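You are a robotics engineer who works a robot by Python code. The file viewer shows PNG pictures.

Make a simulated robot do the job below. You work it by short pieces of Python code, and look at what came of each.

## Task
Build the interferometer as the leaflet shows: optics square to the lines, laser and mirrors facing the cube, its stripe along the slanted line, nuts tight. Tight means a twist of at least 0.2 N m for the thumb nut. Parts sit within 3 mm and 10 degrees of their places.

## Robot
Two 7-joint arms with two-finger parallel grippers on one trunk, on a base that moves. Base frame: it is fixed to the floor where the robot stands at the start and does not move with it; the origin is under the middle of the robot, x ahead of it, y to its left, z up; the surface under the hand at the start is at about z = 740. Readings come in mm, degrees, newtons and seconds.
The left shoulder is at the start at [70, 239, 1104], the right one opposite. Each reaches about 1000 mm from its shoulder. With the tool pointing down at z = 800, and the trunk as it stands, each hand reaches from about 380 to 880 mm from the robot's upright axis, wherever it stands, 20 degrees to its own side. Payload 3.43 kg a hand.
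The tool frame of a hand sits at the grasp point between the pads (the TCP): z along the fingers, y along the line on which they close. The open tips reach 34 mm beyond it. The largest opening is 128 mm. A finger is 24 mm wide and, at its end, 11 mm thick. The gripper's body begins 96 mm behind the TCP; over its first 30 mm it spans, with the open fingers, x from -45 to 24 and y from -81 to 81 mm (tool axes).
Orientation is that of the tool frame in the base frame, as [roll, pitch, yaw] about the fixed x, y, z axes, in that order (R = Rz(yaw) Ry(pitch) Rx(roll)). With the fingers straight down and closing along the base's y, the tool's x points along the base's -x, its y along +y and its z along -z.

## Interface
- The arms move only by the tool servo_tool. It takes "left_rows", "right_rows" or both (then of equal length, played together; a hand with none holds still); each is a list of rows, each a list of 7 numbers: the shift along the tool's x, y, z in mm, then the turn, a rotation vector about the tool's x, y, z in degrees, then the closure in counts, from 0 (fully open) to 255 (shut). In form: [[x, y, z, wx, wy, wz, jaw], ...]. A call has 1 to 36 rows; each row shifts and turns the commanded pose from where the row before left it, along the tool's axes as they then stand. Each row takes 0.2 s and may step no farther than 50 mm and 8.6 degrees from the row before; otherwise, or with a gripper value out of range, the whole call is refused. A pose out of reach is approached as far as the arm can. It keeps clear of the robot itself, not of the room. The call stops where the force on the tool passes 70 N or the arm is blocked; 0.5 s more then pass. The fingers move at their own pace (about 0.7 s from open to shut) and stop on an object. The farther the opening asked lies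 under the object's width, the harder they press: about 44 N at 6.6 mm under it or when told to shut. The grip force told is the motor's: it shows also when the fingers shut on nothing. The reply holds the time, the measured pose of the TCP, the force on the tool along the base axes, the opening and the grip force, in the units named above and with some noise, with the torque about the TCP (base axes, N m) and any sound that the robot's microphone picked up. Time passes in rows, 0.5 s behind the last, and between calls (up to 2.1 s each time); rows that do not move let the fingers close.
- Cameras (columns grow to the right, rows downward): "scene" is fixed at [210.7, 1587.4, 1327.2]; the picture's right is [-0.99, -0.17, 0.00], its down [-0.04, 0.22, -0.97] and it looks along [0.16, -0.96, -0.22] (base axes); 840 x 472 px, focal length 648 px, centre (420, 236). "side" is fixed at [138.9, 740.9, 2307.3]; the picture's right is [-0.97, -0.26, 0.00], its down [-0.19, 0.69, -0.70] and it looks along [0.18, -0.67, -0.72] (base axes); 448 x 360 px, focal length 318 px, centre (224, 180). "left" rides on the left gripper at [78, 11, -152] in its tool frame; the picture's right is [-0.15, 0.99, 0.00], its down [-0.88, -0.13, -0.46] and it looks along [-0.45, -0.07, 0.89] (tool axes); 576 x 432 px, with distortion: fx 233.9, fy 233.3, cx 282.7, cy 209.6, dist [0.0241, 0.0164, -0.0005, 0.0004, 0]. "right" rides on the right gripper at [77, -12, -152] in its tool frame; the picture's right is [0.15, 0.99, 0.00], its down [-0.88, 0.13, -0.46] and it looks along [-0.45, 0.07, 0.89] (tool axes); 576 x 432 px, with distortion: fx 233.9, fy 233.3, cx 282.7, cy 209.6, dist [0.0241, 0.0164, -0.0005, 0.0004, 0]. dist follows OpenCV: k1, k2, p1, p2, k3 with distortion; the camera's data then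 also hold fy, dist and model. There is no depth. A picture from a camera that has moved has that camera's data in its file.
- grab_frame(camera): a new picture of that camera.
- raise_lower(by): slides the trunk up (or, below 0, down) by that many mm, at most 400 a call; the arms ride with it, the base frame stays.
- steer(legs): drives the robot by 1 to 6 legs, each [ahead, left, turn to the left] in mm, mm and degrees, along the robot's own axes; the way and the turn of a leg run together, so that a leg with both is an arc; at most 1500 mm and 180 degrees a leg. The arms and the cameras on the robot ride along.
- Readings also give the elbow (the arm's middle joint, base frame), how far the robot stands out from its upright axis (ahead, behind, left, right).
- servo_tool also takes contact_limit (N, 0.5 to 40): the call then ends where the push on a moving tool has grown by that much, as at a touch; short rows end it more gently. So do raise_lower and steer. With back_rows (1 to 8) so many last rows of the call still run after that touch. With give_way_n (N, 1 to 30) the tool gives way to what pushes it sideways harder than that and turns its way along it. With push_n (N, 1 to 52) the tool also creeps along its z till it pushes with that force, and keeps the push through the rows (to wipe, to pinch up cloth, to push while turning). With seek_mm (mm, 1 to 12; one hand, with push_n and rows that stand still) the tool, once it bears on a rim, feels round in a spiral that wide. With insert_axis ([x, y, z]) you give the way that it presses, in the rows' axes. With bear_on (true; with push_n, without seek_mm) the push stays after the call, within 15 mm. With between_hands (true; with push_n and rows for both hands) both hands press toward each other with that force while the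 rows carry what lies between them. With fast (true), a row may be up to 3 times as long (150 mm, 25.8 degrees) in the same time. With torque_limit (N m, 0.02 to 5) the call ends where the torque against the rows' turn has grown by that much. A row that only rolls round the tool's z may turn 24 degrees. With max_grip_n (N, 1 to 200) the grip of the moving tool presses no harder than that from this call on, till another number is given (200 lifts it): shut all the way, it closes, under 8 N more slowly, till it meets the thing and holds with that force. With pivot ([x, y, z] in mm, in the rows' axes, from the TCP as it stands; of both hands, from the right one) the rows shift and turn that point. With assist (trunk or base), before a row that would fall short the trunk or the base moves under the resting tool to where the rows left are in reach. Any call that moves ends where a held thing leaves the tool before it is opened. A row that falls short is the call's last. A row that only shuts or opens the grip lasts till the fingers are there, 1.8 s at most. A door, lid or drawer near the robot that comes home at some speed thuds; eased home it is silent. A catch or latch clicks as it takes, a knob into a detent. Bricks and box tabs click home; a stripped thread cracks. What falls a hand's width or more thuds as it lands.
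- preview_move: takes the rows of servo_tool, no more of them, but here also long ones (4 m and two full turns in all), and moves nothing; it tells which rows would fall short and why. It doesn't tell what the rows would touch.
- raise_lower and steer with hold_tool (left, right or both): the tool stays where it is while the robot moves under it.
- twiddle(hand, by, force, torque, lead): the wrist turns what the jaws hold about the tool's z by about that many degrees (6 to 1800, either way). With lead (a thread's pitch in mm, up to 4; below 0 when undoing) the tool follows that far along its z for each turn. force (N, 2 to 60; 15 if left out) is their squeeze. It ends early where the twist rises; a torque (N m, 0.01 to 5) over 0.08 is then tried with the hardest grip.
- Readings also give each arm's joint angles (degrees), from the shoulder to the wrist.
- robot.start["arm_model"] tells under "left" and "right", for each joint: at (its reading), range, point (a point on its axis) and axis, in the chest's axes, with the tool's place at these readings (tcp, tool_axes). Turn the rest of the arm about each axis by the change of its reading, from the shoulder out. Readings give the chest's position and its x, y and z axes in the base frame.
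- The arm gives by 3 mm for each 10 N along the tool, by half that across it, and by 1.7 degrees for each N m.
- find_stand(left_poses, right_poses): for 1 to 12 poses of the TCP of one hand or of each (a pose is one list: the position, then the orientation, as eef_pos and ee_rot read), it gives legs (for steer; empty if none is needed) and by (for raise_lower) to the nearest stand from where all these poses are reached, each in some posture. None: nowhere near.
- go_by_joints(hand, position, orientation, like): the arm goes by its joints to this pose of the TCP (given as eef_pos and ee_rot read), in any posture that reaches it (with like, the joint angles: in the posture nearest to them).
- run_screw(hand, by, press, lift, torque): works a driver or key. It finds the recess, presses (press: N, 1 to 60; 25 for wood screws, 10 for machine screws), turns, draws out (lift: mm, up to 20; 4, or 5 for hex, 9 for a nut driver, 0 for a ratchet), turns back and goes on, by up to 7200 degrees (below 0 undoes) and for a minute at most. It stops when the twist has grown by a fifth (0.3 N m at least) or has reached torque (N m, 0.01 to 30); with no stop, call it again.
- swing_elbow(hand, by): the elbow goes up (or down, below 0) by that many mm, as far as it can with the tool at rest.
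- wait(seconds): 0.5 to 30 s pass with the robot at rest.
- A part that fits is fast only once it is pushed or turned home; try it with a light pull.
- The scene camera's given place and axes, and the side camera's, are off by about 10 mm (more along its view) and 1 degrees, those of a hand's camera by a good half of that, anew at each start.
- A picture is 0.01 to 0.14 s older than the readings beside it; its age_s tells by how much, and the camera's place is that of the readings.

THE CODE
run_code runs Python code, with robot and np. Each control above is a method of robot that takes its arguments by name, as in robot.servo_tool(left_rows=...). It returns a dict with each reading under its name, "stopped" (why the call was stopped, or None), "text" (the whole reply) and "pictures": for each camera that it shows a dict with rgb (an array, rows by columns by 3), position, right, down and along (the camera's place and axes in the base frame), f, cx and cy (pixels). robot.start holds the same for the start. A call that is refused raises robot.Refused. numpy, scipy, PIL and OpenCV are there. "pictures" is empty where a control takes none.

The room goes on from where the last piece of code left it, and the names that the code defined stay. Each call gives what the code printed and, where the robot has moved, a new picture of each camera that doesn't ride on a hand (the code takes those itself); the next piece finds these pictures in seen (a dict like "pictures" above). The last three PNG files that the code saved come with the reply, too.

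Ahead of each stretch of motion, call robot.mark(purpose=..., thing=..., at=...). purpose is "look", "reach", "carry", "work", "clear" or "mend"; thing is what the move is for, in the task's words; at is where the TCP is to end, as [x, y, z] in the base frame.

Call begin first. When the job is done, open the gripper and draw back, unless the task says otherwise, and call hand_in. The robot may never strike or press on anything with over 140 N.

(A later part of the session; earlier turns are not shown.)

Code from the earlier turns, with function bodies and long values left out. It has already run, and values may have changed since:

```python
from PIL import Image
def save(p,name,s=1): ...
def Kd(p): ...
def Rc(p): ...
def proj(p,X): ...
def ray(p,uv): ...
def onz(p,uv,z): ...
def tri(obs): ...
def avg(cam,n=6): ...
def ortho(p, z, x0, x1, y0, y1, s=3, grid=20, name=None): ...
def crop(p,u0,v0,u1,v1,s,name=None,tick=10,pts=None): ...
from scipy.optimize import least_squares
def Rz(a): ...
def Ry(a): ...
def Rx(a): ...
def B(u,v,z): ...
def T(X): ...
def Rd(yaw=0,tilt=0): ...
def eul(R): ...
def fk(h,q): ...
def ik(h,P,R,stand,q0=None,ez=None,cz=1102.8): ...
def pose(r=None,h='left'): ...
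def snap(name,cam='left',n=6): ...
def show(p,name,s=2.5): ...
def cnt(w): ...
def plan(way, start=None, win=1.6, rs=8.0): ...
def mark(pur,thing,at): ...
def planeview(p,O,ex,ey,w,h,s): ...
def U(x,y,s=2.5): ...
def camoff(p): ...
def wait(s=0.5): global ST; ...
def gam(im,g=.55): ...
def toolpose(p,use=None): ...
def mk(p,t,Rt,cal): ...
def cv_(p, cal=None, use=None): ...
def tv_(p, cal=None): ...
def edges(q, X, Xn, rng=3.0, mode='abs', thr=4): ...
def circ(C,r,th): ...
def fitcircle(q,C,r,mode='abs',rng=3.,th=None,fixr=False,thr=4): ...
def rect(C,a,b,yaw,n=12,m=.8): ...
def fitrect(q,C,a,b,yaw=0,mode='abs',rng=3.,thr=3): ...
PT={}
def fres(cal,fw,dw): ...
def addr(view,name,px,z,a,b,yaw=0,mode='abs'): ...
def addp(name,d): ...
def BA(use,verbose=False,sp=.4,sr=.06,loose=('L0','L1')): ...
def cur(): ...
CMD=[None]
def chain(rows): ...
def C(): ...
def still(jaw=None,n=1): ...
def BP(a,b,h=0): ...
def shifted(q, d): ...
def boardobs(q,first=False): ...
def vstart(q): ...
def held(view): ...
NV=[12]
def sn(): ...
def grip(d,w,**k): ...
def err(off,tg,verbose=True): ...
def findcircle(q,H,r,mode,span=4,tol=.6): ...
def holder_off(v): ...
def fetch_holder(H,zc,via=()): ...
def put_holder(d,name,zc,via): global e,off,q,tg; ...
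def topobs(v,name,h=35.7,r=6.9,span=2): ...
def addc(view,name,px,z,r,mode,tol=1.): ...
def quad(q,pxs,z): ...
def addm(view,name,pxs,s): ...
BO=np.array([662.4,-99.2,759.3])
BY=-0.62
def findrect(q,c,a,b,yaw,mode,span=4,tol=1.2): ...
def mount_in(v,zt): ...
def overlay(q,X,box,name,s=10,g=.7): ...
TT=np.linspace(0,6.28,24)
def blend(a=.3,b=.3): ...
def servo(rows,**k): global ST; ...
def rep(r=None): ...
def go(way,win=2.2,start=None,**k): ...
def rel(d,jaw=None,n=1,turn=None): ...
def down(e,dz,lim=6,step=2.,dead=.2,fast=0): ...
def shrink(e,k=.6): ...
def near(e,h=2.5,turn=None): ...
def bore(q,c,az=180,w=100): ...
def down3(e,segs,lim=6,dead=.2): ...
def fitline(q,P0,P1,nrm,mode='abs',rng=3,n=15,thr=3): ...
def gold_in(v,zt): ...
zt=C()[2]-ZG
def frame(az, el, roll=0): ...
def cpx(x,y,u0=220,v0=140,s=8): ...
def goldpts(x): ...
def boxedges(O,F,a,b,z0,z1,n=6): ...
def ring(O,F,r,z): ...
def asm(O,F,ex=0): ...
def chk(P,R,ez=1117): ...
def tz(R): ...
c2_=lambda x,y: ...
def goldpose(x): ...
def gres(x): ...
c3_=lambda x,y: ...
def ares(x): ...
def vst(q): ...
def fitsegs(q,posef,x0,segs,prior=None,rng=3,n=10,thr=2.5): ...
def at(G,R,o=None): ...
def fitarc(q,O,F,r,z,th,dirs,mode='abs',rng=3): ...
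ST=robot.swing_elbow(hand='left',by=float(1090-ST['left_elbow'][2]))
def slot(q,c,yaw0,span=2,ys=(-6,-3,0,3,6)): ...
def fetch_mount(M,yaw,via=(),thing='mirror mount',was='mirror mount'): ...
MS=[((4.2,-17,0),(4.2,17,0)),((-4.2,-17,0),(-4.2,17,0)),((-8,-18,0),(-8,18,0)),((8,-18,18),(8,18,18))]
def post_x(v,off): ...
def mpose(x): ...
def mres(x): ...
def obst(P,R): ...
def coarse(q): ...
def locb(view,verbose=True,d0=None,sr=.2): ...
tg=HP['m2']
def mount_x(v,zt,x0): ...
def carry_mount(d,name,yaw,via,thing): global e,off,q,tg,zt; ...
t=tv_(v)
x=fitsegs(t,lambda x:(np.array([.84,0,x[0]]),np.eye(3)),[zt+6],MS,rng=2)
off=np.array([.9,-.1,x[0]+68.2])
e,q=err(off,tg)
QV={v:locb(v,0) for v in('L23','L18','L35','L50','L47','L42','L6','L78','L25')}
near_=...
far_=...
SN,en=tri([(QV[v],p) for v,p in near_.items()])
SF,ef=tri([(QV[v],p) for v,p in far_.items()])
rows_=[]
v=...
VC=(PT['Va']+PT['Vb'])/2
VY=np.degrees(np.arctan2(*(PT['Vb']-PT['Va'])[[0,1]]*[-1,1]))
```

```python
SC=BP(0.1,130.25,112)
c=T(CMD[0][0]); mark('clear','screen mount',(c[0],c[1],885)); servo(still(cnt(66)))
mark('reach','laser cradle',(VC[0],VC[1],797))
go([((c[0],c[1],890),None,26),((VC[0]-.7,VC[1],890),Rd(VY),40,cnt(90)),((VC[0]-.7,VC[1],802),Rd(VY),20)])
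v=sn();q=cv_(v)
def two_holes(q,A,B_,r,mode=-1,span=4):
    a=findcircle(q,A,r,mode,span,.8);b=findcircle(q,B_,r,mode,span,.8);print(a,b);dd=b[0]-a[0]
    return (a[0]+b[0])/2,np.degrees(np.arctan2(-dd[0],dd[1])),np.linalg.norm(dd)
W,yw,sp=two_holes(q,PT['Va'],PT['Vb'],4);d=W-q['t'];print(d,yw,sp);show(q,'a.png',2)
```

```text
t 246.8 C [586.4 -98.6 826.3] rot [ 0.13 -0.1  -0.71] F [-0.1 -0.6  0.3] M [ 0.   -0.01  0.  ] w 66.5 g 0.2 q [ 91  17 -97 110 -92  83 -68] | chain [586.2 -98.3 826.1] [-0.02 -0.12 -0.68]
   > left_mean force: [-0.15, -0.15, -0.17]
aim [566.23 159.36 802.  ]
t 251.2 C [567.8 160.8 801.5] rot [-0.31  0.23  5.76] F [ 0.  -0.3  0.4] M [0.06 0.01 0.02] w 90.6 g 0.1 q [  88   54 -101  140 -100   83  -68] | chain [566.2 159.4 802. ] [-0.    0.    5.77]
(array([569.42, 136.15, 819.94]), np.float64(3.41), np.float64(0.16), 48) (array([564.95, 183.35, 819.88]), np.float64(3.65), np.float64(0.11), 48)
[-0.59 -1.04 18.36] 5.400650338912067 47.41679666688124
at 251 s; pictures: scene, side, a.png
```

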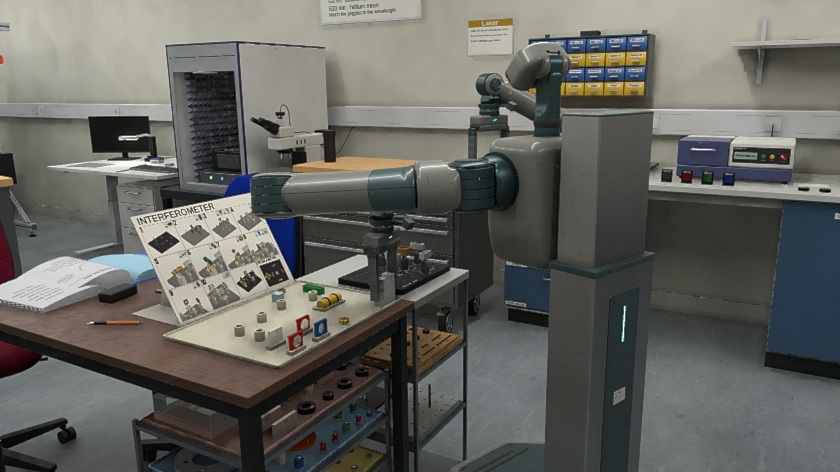

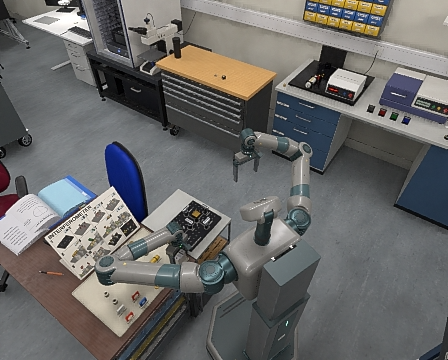

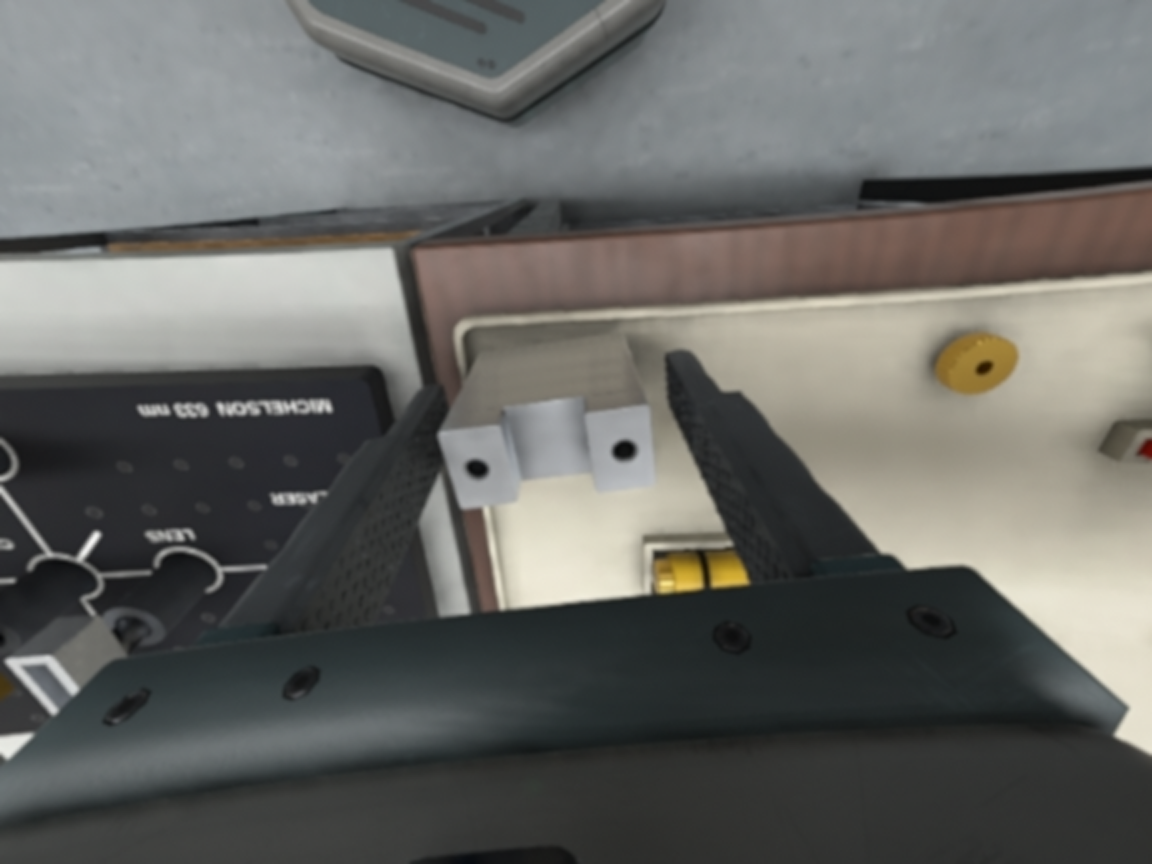

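```python
servo(rel((-.3,-.5,-2),cnt(78),turn=(.2,-.15,-.2))+still(cnt(78))+still(255))
v=sn();q=cv_(v);t=tv_(v);zb=q['t'][2]-742.7;print('zb',zb)
VS=[((15,-31,0),(15,-16,0)),((15,16,0),(15,31,0)),((-15,-31,0),(-15,-16,0)),((-15,16,0),(-15,31,0)),((-12,-13.6,0),(12,-13.6,0)),((-12,13.6,0),(12,13.6,0))]
def vb_in(v,zt,x0=0):
    t=tv_(v);W,yw,sp=two_holes(t,[x0,-24,zt],[x0,24,zt],3.8,1,2);z=t['position'][2]+(zt-t['position'][2])*48/sp;print('holes',W,yw,sp,'z by size',z)
    print('near top',fitline(t,[15,-31,zt],[15,-16,zt],[1,0,0]),fitline(t,[15,16,zt],[15,31,zt],[1,0,0]),'far top',fitline(t,[-15,-31,zt],[-15,-16,zt],[1,0,0]),fitline(t,[-15,16,zt],[-15,31,zt],[1,0,0]),'near bottom',fitline(t,[15,-25,zt+76],[15,25,zt+76],[1,0,0],thr=1.5));return W
W=vb_in(v,zb-76);vg=v
overlay(t,np.r_[boxedges(W*[1,0,1],np.eye(3),15,33,0,76),circ(W+[0,24,0],4,TT),circ(W-[0,24,0],4,TT)],(205,155,345,265),'b.png',10,1)
```

```text
t 252.3 C [566.5 161.  799.9] rot [-0.   -0.31  5.78] F [0.1 0.7 0.2] M [-0.01 -0.04  0.02] w 65.8 g 44.2 q [  88   54 -101  140 -101   83  -67] | chain [566.4 159.3 799.9] [ 0.11 -0.11  5.56]
   > left_mean force: [0.03, 0.27, 0.03]
zb 57.223797594685834
(array([ -0.79, -24.09, -18.78]), np.float64(3.45), np.float64(0.16), 48) (array([ -1.02,  23.73, -18.78]), np.float64(3.7), np.float64(0.17), 48)
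holes [ -0.91  -0.18 -18.78] 0.2768037263240664 47.81642241446485 z by size -18.29085627902394
near top (np.float64(-0.53), np.float64(0.18), 15) (np.float64(-0.69), np.float64(0.1), 15) far top (np.float64(-0.89), np.float64(0.4), 14) (np.float64(-0.78), np.float64(0.21), 15) near bottom (np.float64(-0.09), np.float64(0.23), 15)
at 252 s; pictures: scene, side, b.png
```

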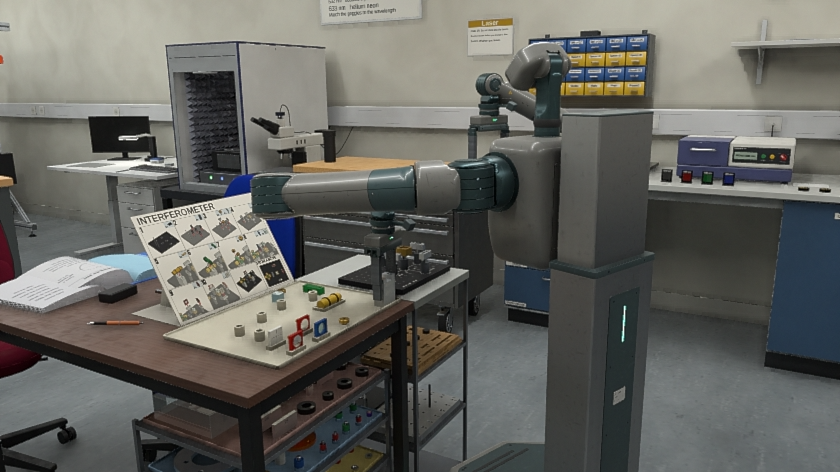

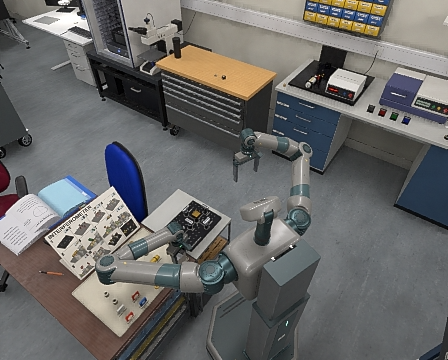

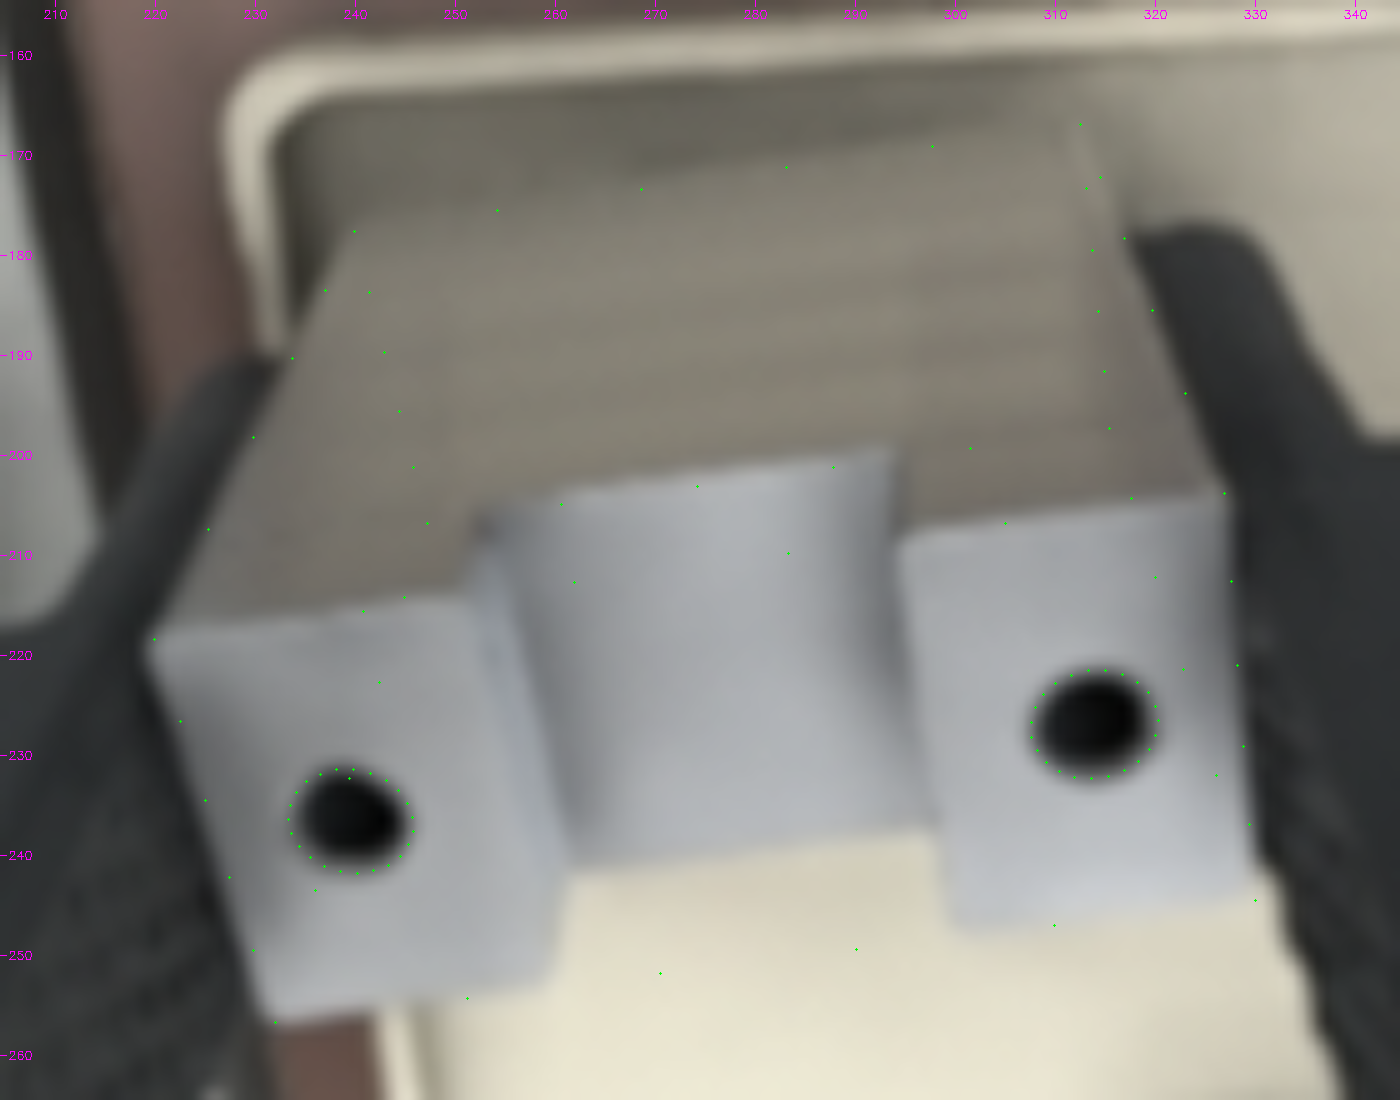

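```python
off=np.array([-.4,-.1,57.2]);tg=SC;R_=Rd(90+BY,.3);tgt=at(tg+[0,0,13],R_,off);c=T(CMD[0][0])
mark('carry','laser cradle',tgt-[0,0,125])
go([(c+[0,0,35],None,15),((650,125,900),Rd(70),22),((tgt[0],85,956),R_,22),(tgt+[0,0,12],R_,14),(tgt,R_,8)])
assert ST['stopped'] is None
e,q=err(off,tg);v='L%d'%(NV[0]-1);show(q,'a.png',2);W=vb_in(v,zb-76)
overlay(q,np.r_[boxedges(q['t']+q['Rt']@off,q['Rt'],15,33,0,-76)],(205,150,345,265),'b.png',10,1)
```

```text
aim [663.8   30.34 941.5 ]
t 257.1 C [664.2  28.6 941.8] rot [ 0.03 -0.29 89.24] F [ 0.1 -0.2 -3.3] M [-0.01 -0.01  0.03] w 65.8 g 44.0 q [101  36 -92 114 -80  90   6] | chain [663.8  30.3 941.5] [-0.   -0.3  89.38]
locb L88 n 31 rms 0.1 d [ 0.82 -0.89 -0.37  0.03  0.02 -0.03] tcp [665.03  27.68 941.43] rot [ 0.04 -0.32 89.2 ]
err [ 1.19 -2.64 12.93]
(array([ -0.29, -24.01, -18.78]), np.float64(3.27), np.float64(0.17), 48) (array([ -0.72,  23.73, -18.78]), np.float64(3.69), np.float64(0.23), 48)
holes [ -0.51  -0.14 -18.78] 0.5173604180283099 47.74436175503706 z by size -18.099320773855055
near top (np.float64(-0.61), np.float64(0.08), 13) (np.float64(-0.67), np.float64(0.1), 15) far top (np.float64(-1.51), np.float64(0.65), 10) (np.float64(-0.96), np.float64(0.11), 15) near bottom (np.float64(0.25), np.float64(0.17), 15)
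at 257 s; pictures: scene, side, a.png, b.png
```

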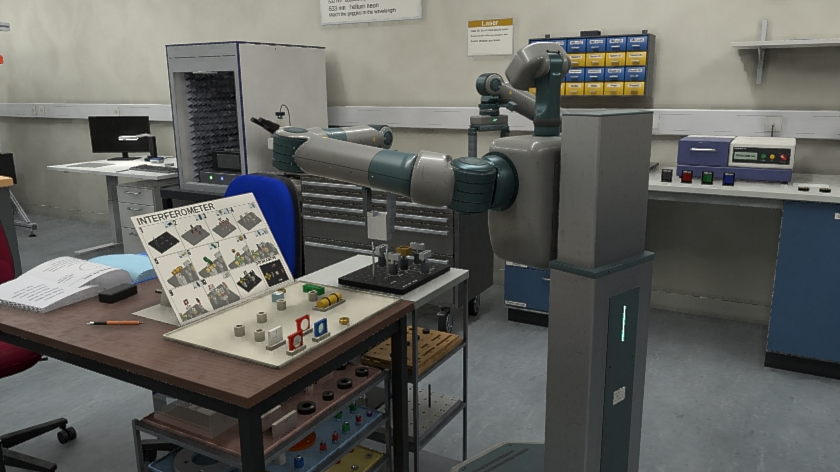

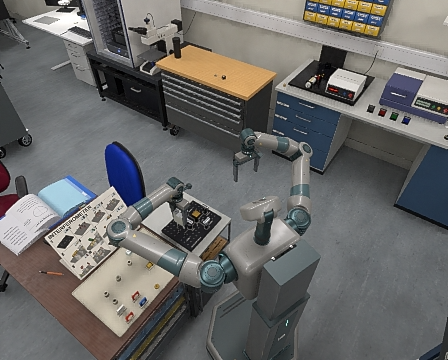

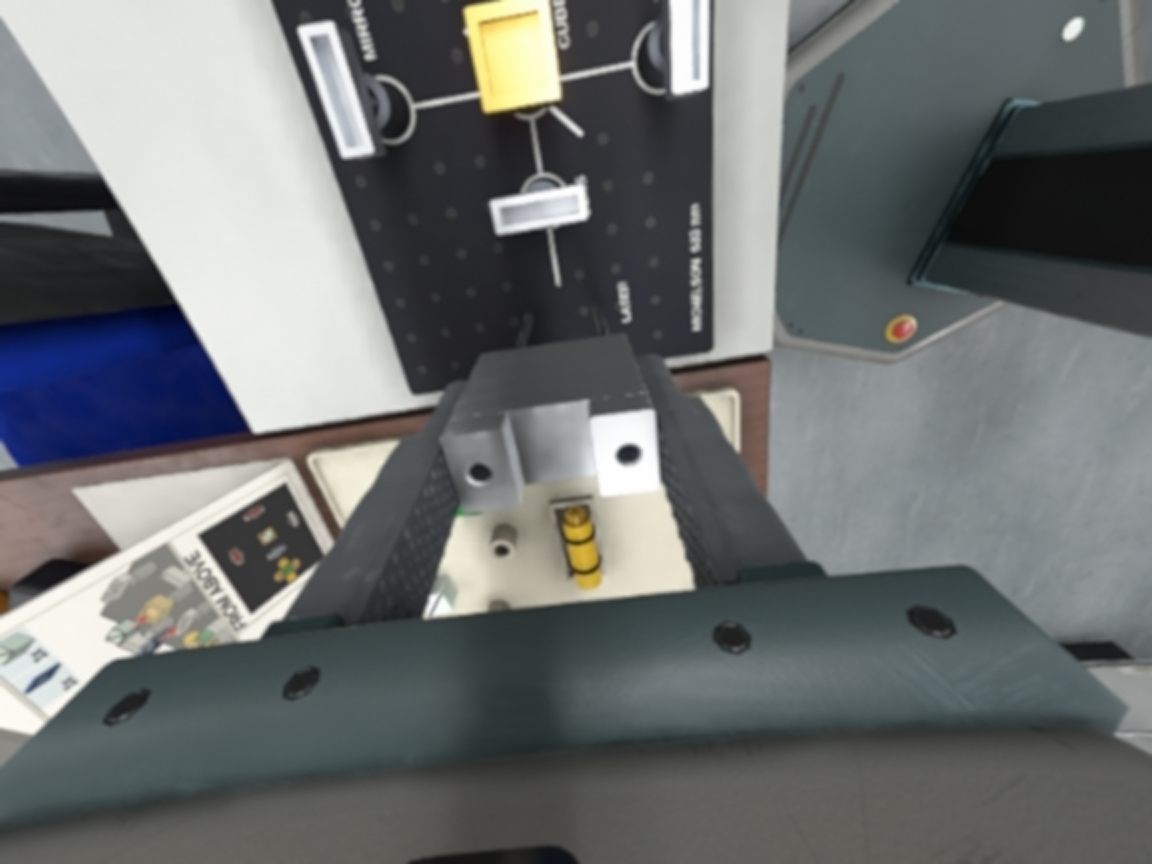

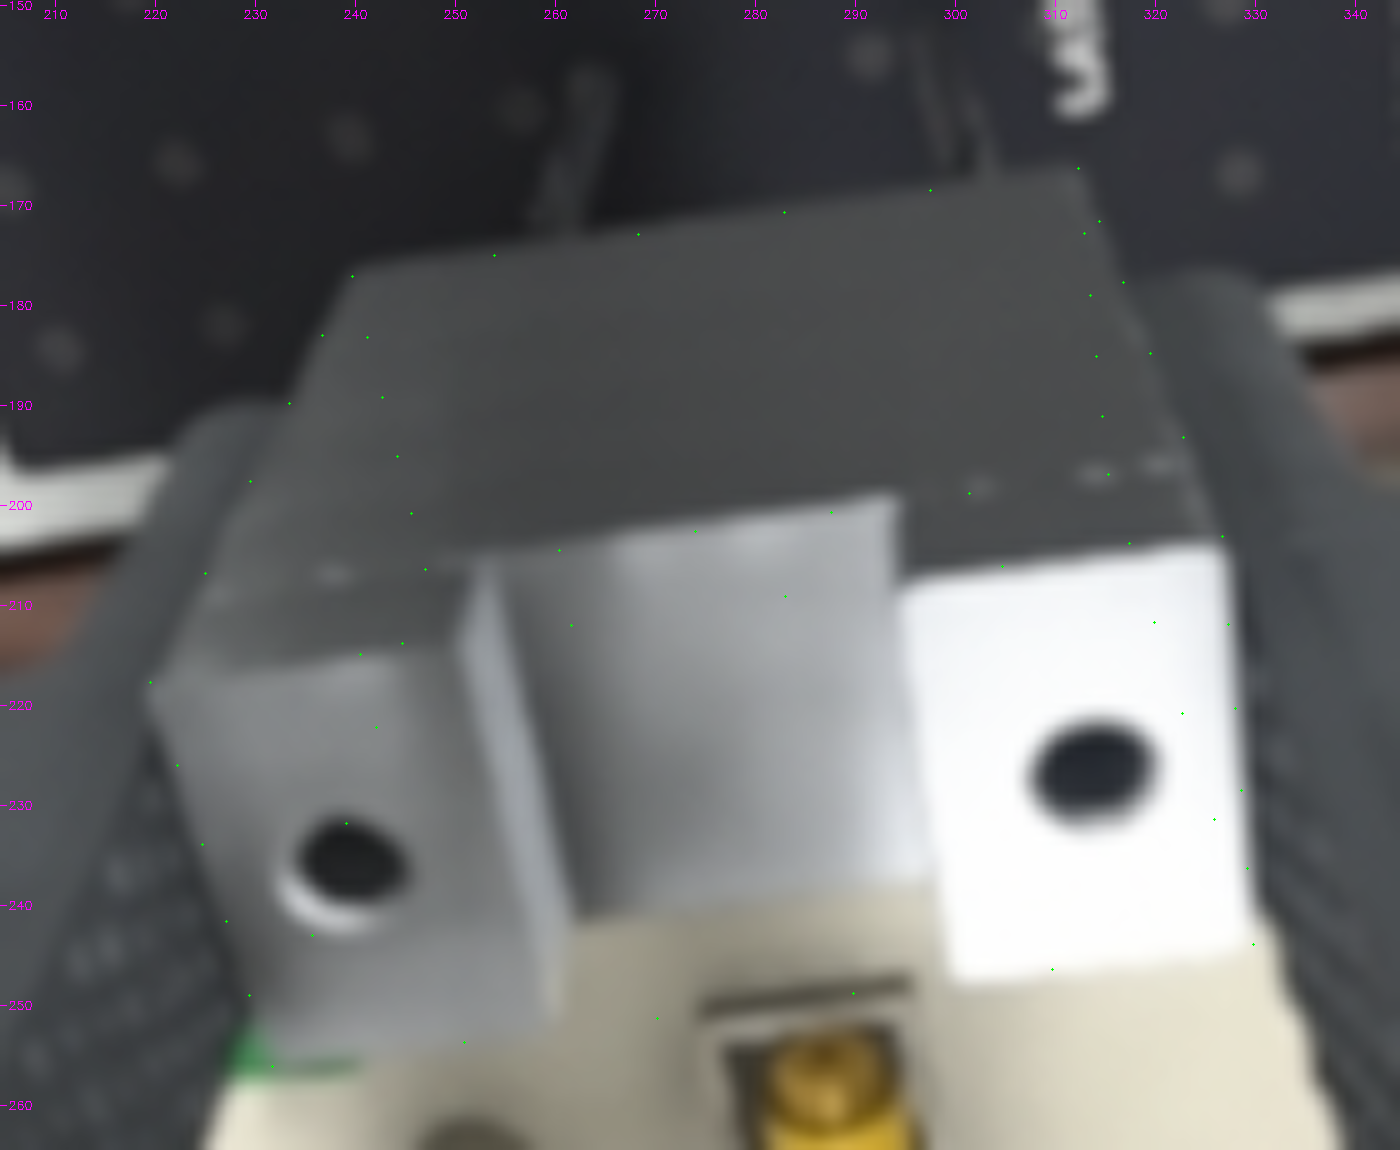

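```python
off[0]=-.1;e=q['t']+q['Rt']@off-tg
near(shrink(e),3);e,q=err(off,tg)
down3(shrink(e),[(10,2),(40,5)],lim=7);e,q=err(off,tg)
```

```text
t 258.1 C [663.4  30.6 931.2] rot [ 0.01 -0.32 89.14] F [-0.1 -0.6 -3.9] M [-0.02 -0.02 -0.01] w 65.8 g 44.5 q [101  36 -94 115 -81  89   7] | chain [663.   32.2 931.7] [ 0.01 -0.3  89.34]
locb L89 n 30 rms 0.09 d [-0.17 -0.22 -0.14 -0.09 -0.08  0.06] tcp [663.27  30.41 931.1 ] rot [-0.07 -0.24 89.2 ]
err [-0.46 -0.3   2.6 ]
t 261.8 C [663.2  32.2 879.1] rot [ 0.18 -0.55 89.35] F [ 0.3 -2.1 -4. ] M [-0.11  0.02  0.03] w 65.8 g 43.4 q [ 96  36 -96 115 -86  86   7] | chain [663.3  31.9 881. ] [ 0.01 -0.3  89.29]
locb L90 n 29 rms 0.1 d [ 0.53 -0.96  0.91  0.06  0.03 -0.08] tcp [663.73  31.23 880.02] rot [ 0.22 -0.6  89.27]
err [ -0.29   0.89 -48.47]
at 262 s; pictures: scene, side
```

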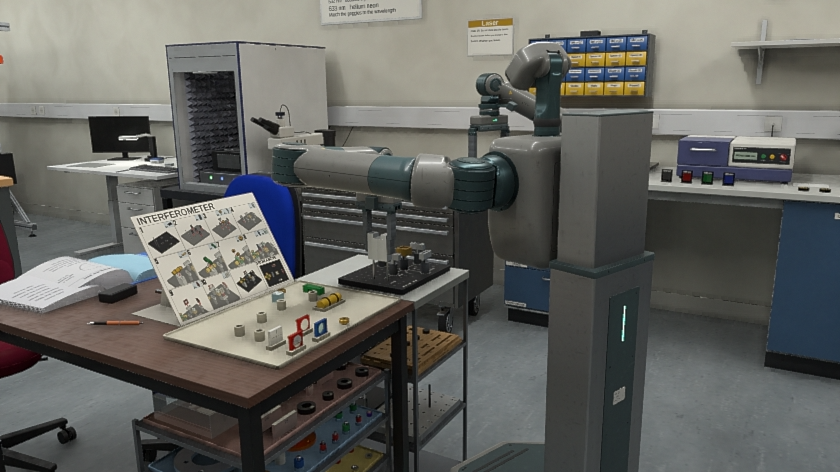

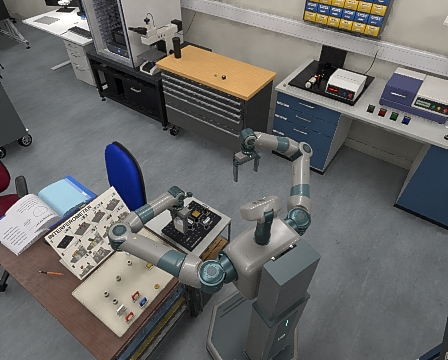

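```python
down3(np.array([0,.7]),[(55,5),(20,2.5)],lim=11);e,q=err(off,tg);show(q,'a.png',2)
print(np.array([onz(cv_(v),U(*p,2),755.5)[0] for v,p in(('L76',(218,160)),('L76',(328,144)),('L65',(515,513)),('L65',(585,504)),('L21',(262,447)),('L21',(340,436)))]))
a=[ortho(cv_(v),756,640,720,170,305,5,10) for v in('L76','L16','L21','L28','L65','L88')]
Image.fromarray(np.vstack([np.hstack(a[i:i+2]) for i in(0,2,4)])).save('b.png')
```

```text
t 266.3 C [661.8  33.  816. ] rot [-0.12 -0.29 89.35] F [-0.5 -0.8 -2.2] M [-0.05 -0.03  0.01] w 65.8 g 44.3 q [ 91  36 -99 115 -93  82   8] | chain [663.3  31.3 805. ] [ 0.05 -0.37 89.31]
   > stopped in row 20 (left hand): the force on the tool changed by as much as was asked; the commanded pose now lies on the row's line, as far along as the tool got
locb L91 n 25 rms 0.09 d [ 1.93 -1.55 -0.05  0.03  0.11 -0.08] tcp [663.77  31.41 815.98] rot [-0.01 -0.32 89.27]
err [  -0.03    0.79 -112.52]
[[681.36 223.81 755.5 ]
 [681.74 264.59 755.5 ]
 [676.5  268.71 755.5 ]
 [676.61 231.1  755.5 ]
 [684.6  221.87 755.5 ]
 [684.3  260.13 755.5 ]]
at 266 s; pictures: scene, side, a.png, b.png
```

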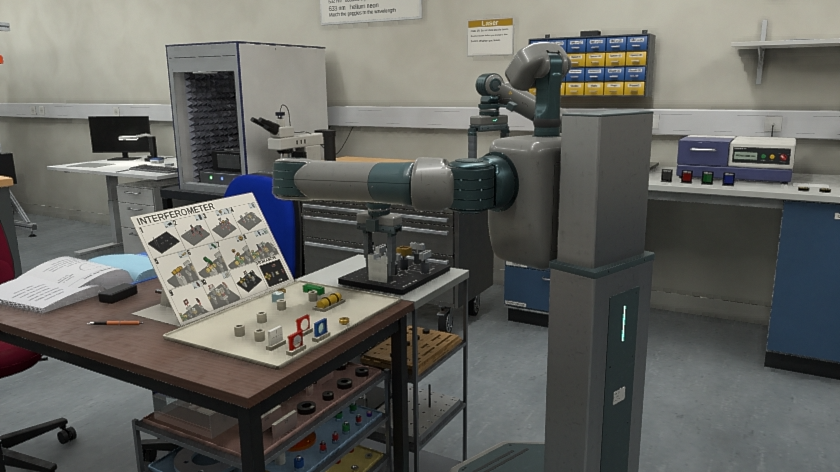

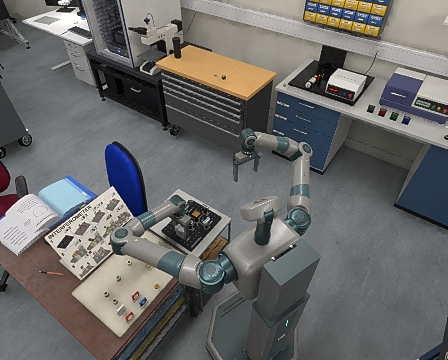

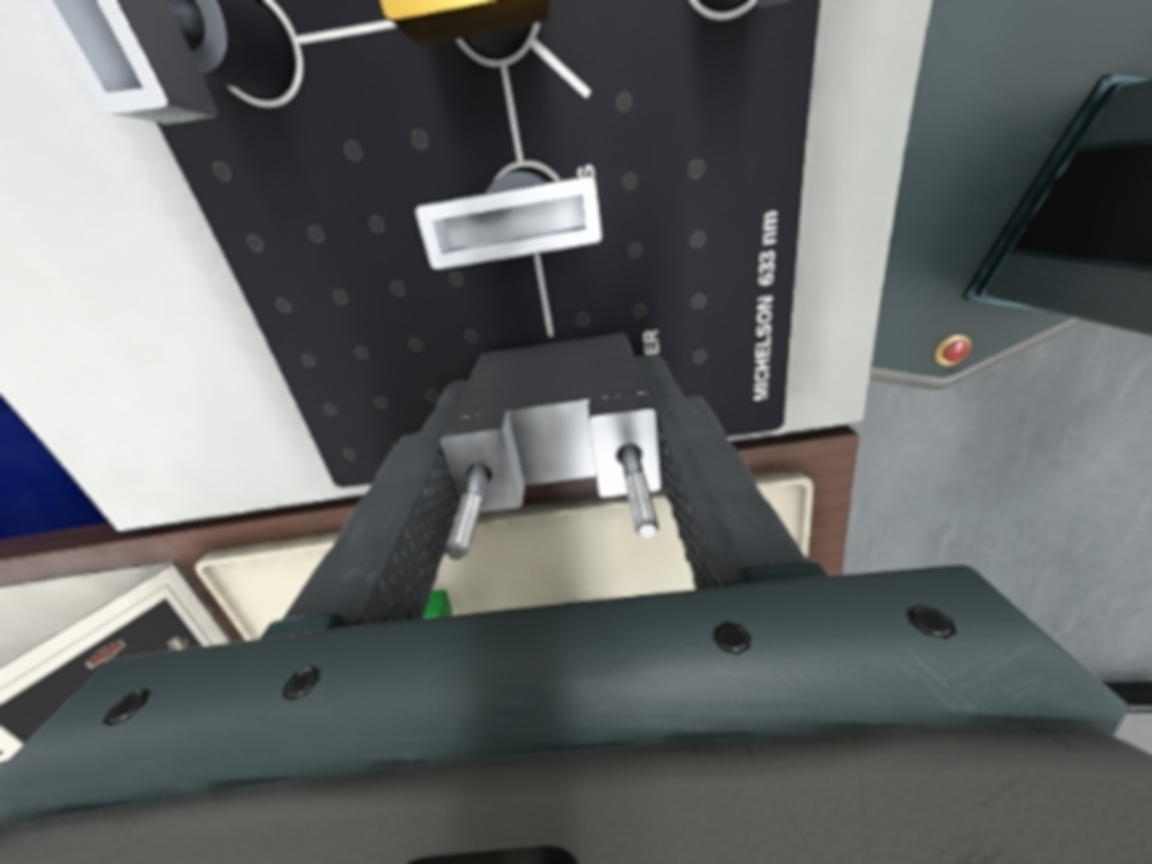

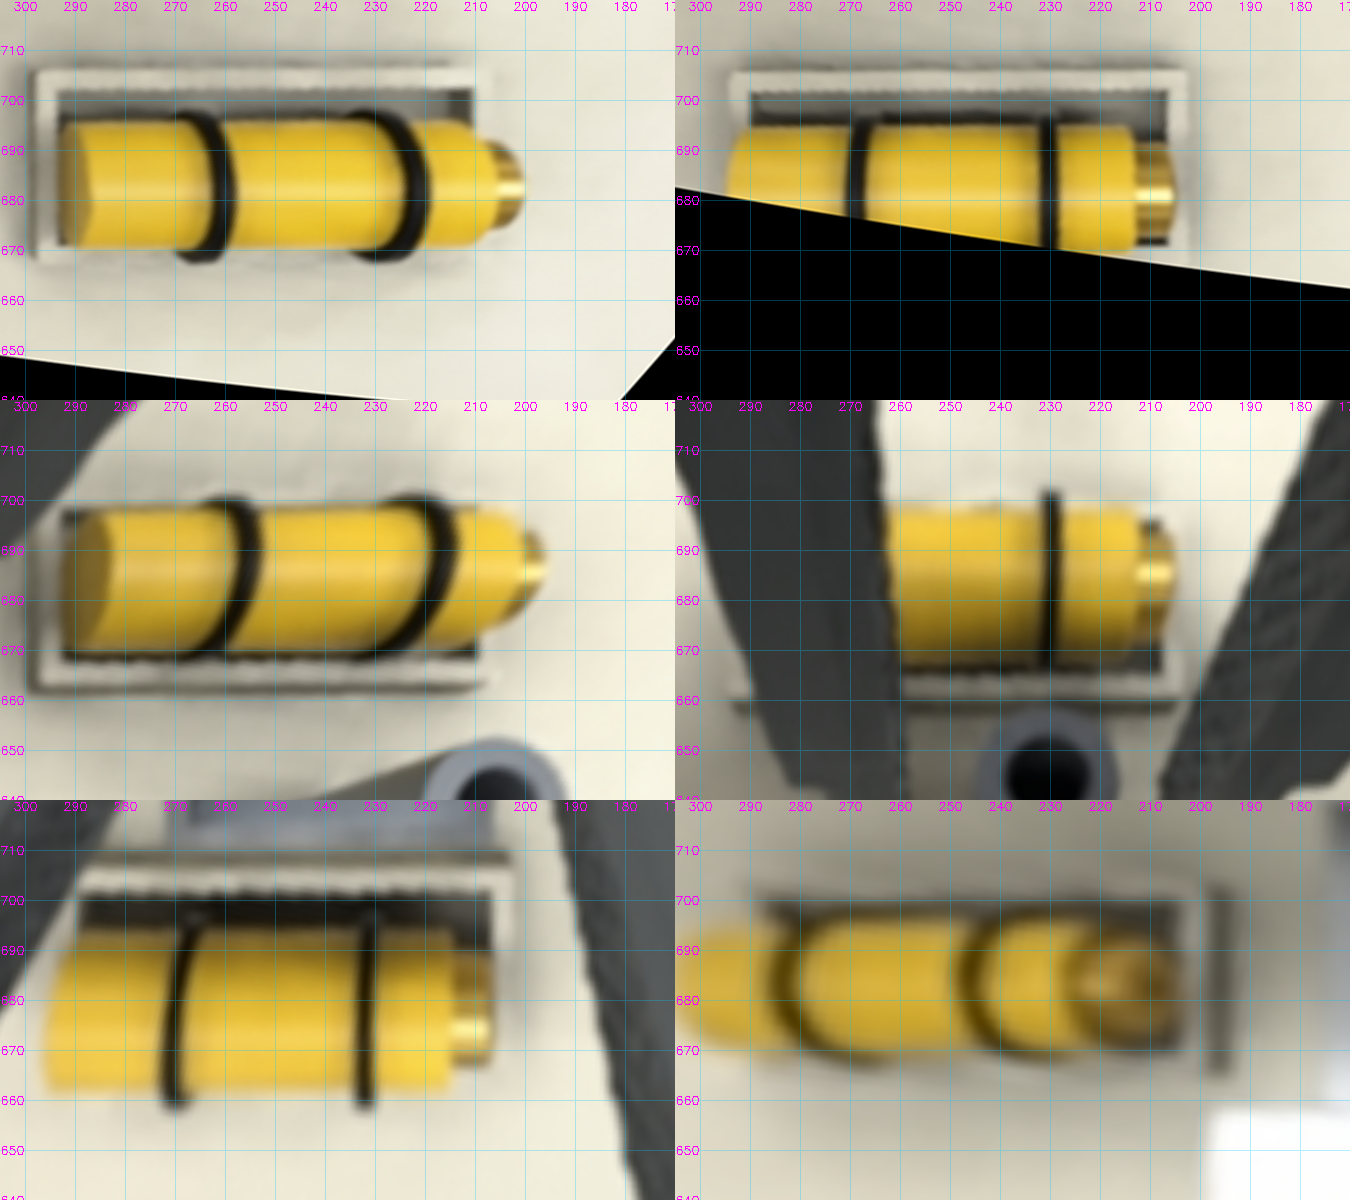

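```python
c=T(CMD[0][0]); mark('clear','laser cradle',(c[0],c[1],920)); servo(still(cnt(84)))
v=sn();q=locb(v);zt_=BO[2]+76
VT=[((-31,-15,0),(-16,-15,0)),((16,-15,0),(31,-15,0)),((-18,15,0),(-14,15,0)),((14,15,0),(19,15,0)),((-13.6,-12,0),(-13.6,12,0)),((13.6,-12,0),(13.6,12,0)),((-33,-12,0),(-33,12,0)),((33,-12,0),(33,12,0))]
xb=fitsegs(q,lambda x:(BP(x[0],x[1],76),Rz(BY+x[2])),[0,130.8,0],VT,rng=2)
LZ=757.6;LP=np.array([682.5,248.7,LZ])
mark('reach','laser',(LP[0],LP[1],786))
go([((c[0],c[1],915),None,28),((LP[0]-1,LP[1],880),Rd(0),36,cnt(108)),((LP[0]-1,LP[1],797),Rd(0),20)])
v=sn();q=cv_(v)
def laser_fit(q,P,yaw=0,rng=3):
    def model(x):
        O=np.array([x[0],x[1],P[2]]);F=Rz(x[2]);c=(q['position']-O)@F;a=np.arctan2(c[2],c[0]);dd=np.hypot(c[0],c[2]);b=np.arccos(x[3]/dd);X=[];D=[]
        for an in(a+b,a-b):
            for y in np.r_[np.linspace(-32,-24,3),np.linspace(-11,11,7),np.linspace(25,39,4)]: X.append([x[3]*np.cos(an),y,x[3]*np.sin(an)]);D.append([0,.1,0])
        X2=[];D2=[]
        for y in(-x[4],x[4]):
            for an in a+np.linspace(-.8,.8,10): X2.append([13.8*np.cos(an),y,13.8*np.sin(an)]);D2.append([-.1*np.sin(an),0,.1*np.cos(an)])
        f=lambda X:O+np.array(X)@F.T
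        return f(X),f(np.add(X,D)),f(X2),f(np.add(X2,D2))
    x=np.array([P[0],P[1],yaw,12.5,18.]);qi=dict(q);qi['rgb']=255-q['rgb'];qy=dict(q);g=q['rgb'].astype(float);qy['rgb']=np.repeat(np.clip((g[...,0]-g[...,2])/(g[...,0]+30)*300,0,255)[...,None],3,2)
    for it in range(4):
        a,b,c_,d_=model(x);m,nn,ok=edges(qy,a,b,rng if it<2 else 1.5);m2,n2,ok2=edges(qi,c_,d_,rng+2 if it<2 else 2,'ridge')
        def f(x): a,_,c_,_=model(x);return np.r_[((proj(q,a)-m)*nn).sum(1)*ok,((proj(q,c_)-m2)*n2).sum(1)*ok2]
        s=least_squares(f,x,loss='soft_l1',f_scale=.3);x=s.x
    print('laser',x,s.fun.std().round(2),ok.sum(),ok2.sum());a,_,c_,_=model(x);return np.array([x[0],x[1],P[2]]),x[2],np.r_[a,c_]
W,yw,X=laser_fit(q,LP,0,5);print(W-q['t']);show(q,'a.png',2);overlay(q,X,(205,155,355,235),'b.png',9,1)
```

```text
t 266.9 C [661.3  32.9 815.8] rot [-0.08 -0.32 89.38] F [ 0.4 -0.1  0.2] M [-0.02  0.02  0.01] w 84.0 g 0.0 q [ 91  36 -99 115 -93  82   8] | chain [661.8  33.  816. ] [ 0.01 -0.35 89.32]
   > left_mean force: [0.05, -0.62, -0.58]
locb L92 n 25 rms 0.1 d [ 1.9  -1.54  0.04  0.03  0.1  -0.09] tcp [663.24  31.36 815.8 ] rot [ 0.02 -0.35 89.29]
fit [  0.08 130.97  -0.24] res [ 0.21  0.07 -0.24 -0.09  0.24  0.06 -0.29  0.75] [10 10 10 10 10  5 10  9]
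aim [681.5 248.7 797. ]
t 272.1 C [680.7 249.8 798. ] rot [-0.16  0.25  0.05] F [0.9 0.4 0. ] M [ 0.03  0.01 -0.01] w 106.7 g 0.0 q [  88   67  -99  124  -97   81 -103] | chain [681.5 248.7 797. ] [ 0.  0. -0.]
laser [681.86 249.34   0.32  13.7   17.82] 0.16 28 20
[  1.15  -0.45 -40.39]
at 272 s; pictures: scene, side, a.png, b.png
```

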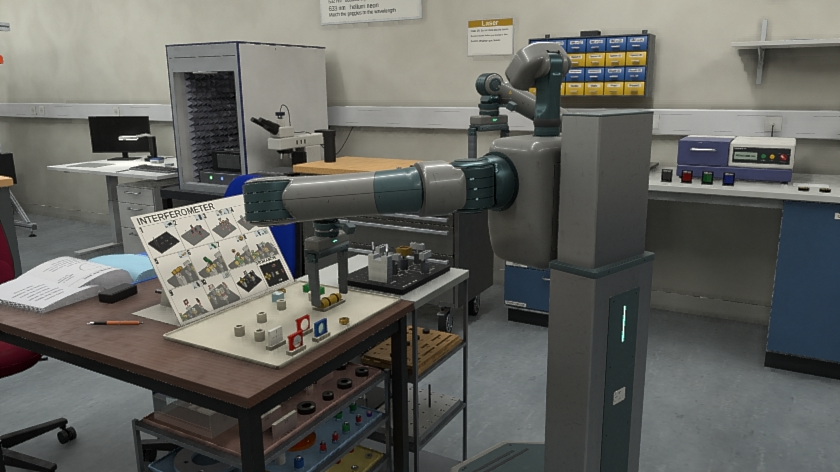

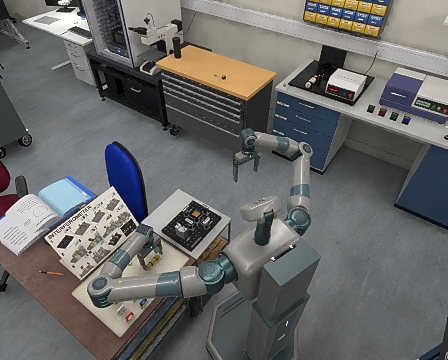

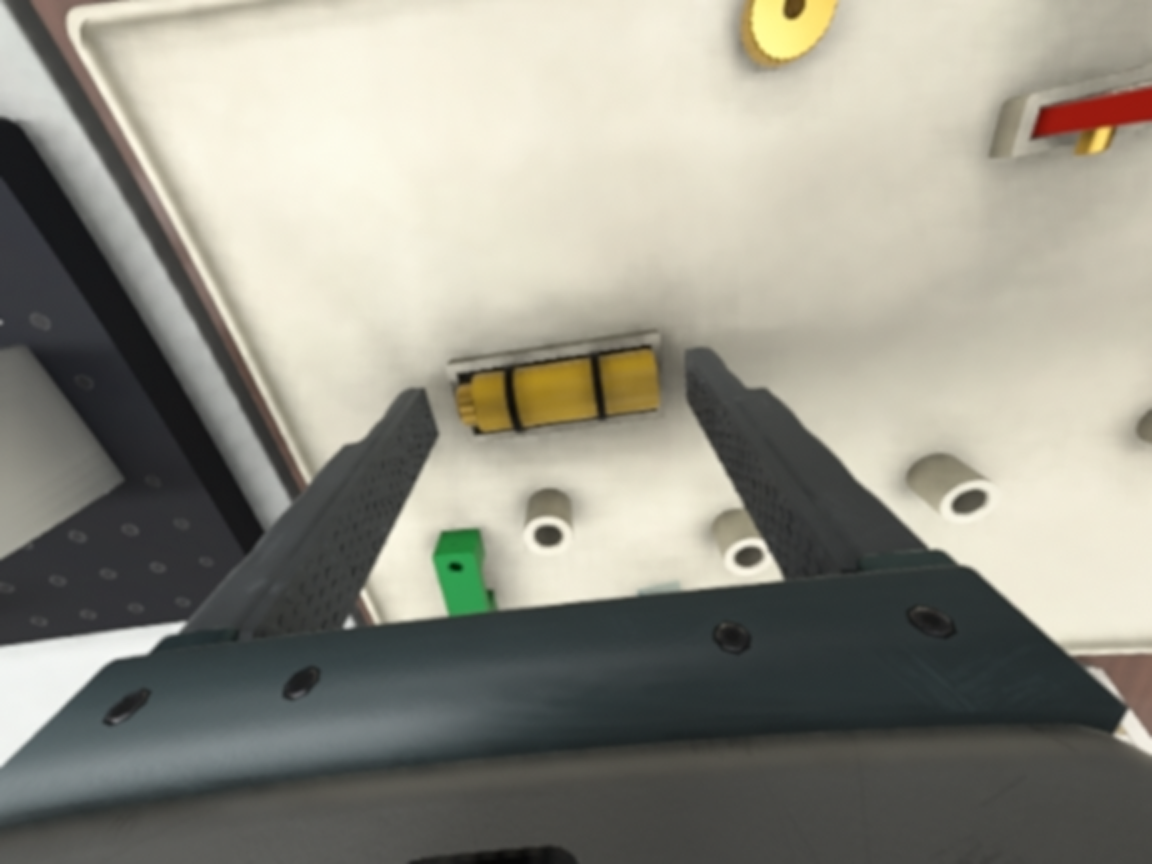

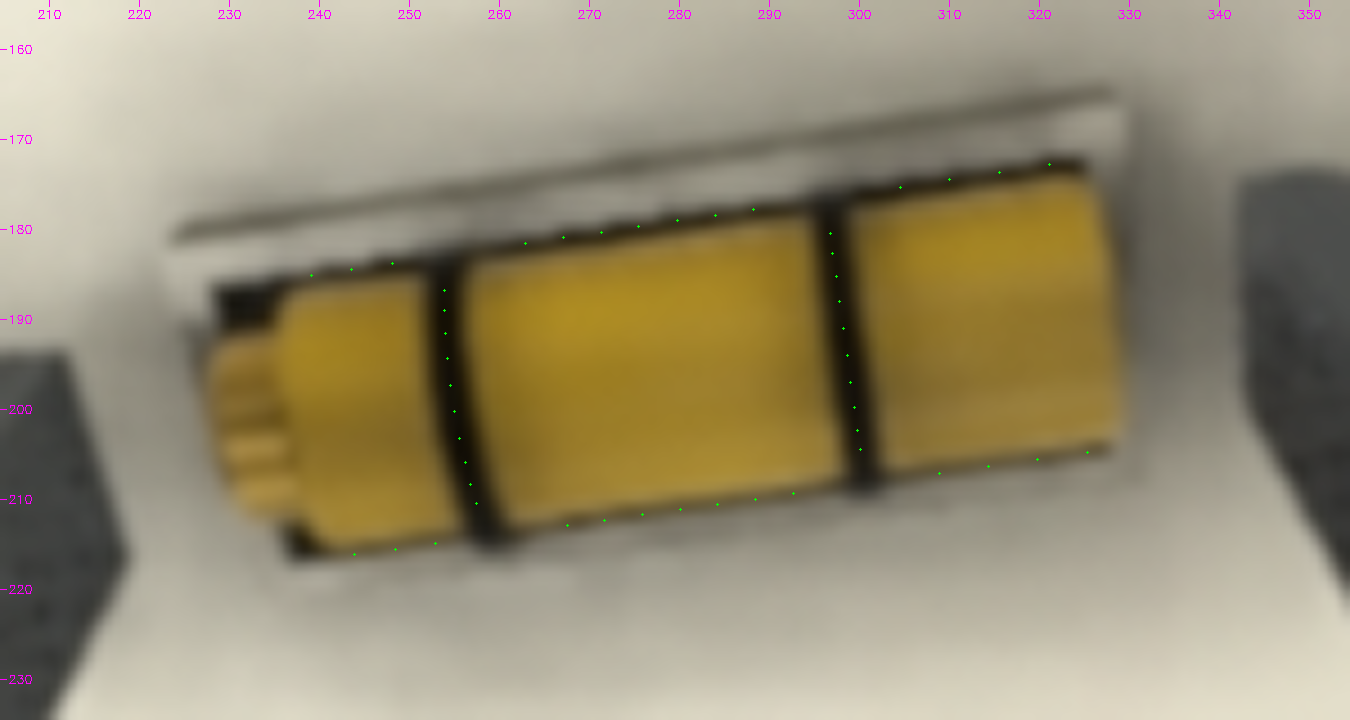

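```python
v=sn(); q=cv_(v); print(v, C())
show(q,'cur.png',2)
```

```text
L94 [680.71 249.79 797.99]
at 272 s; pictures: cur.png
```

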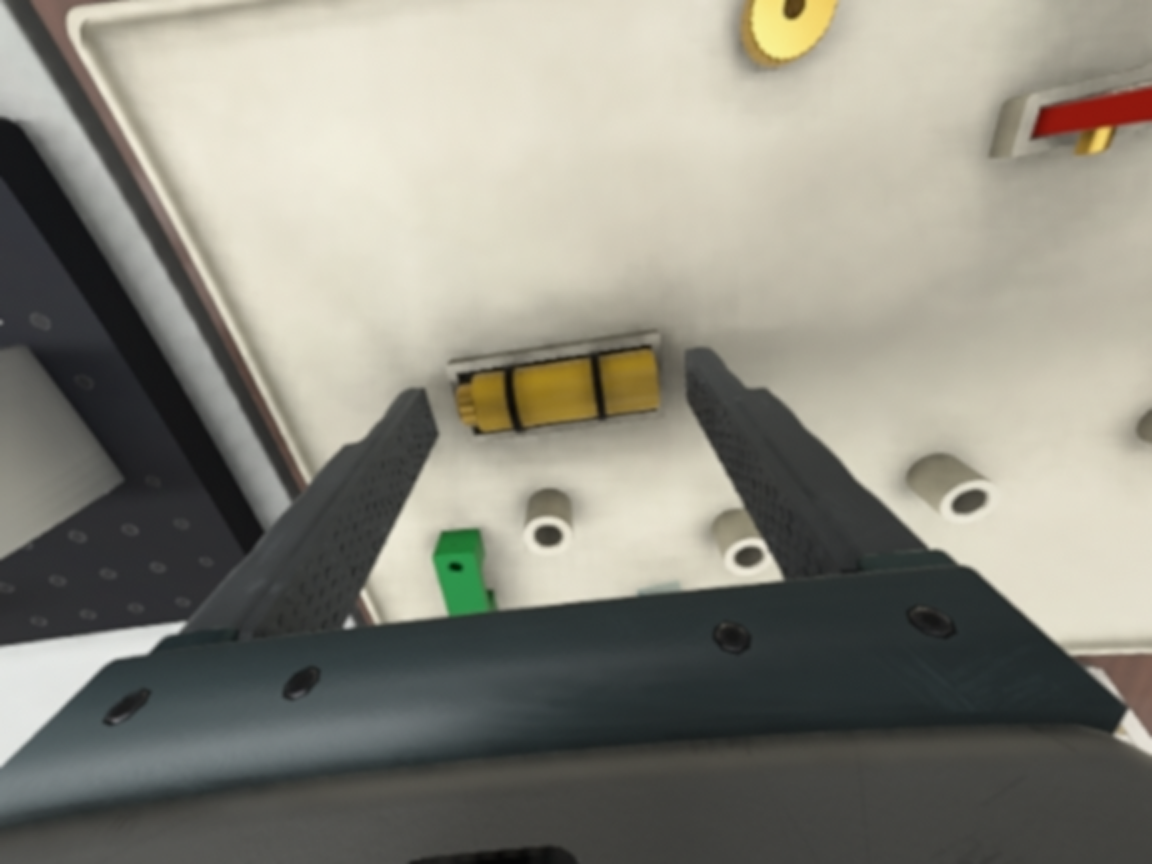

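```python
Image.fromarray(crop(q,190,150,370,240,6)).save('c.png')
```

```text
at 272 s; pictures: c.png
```

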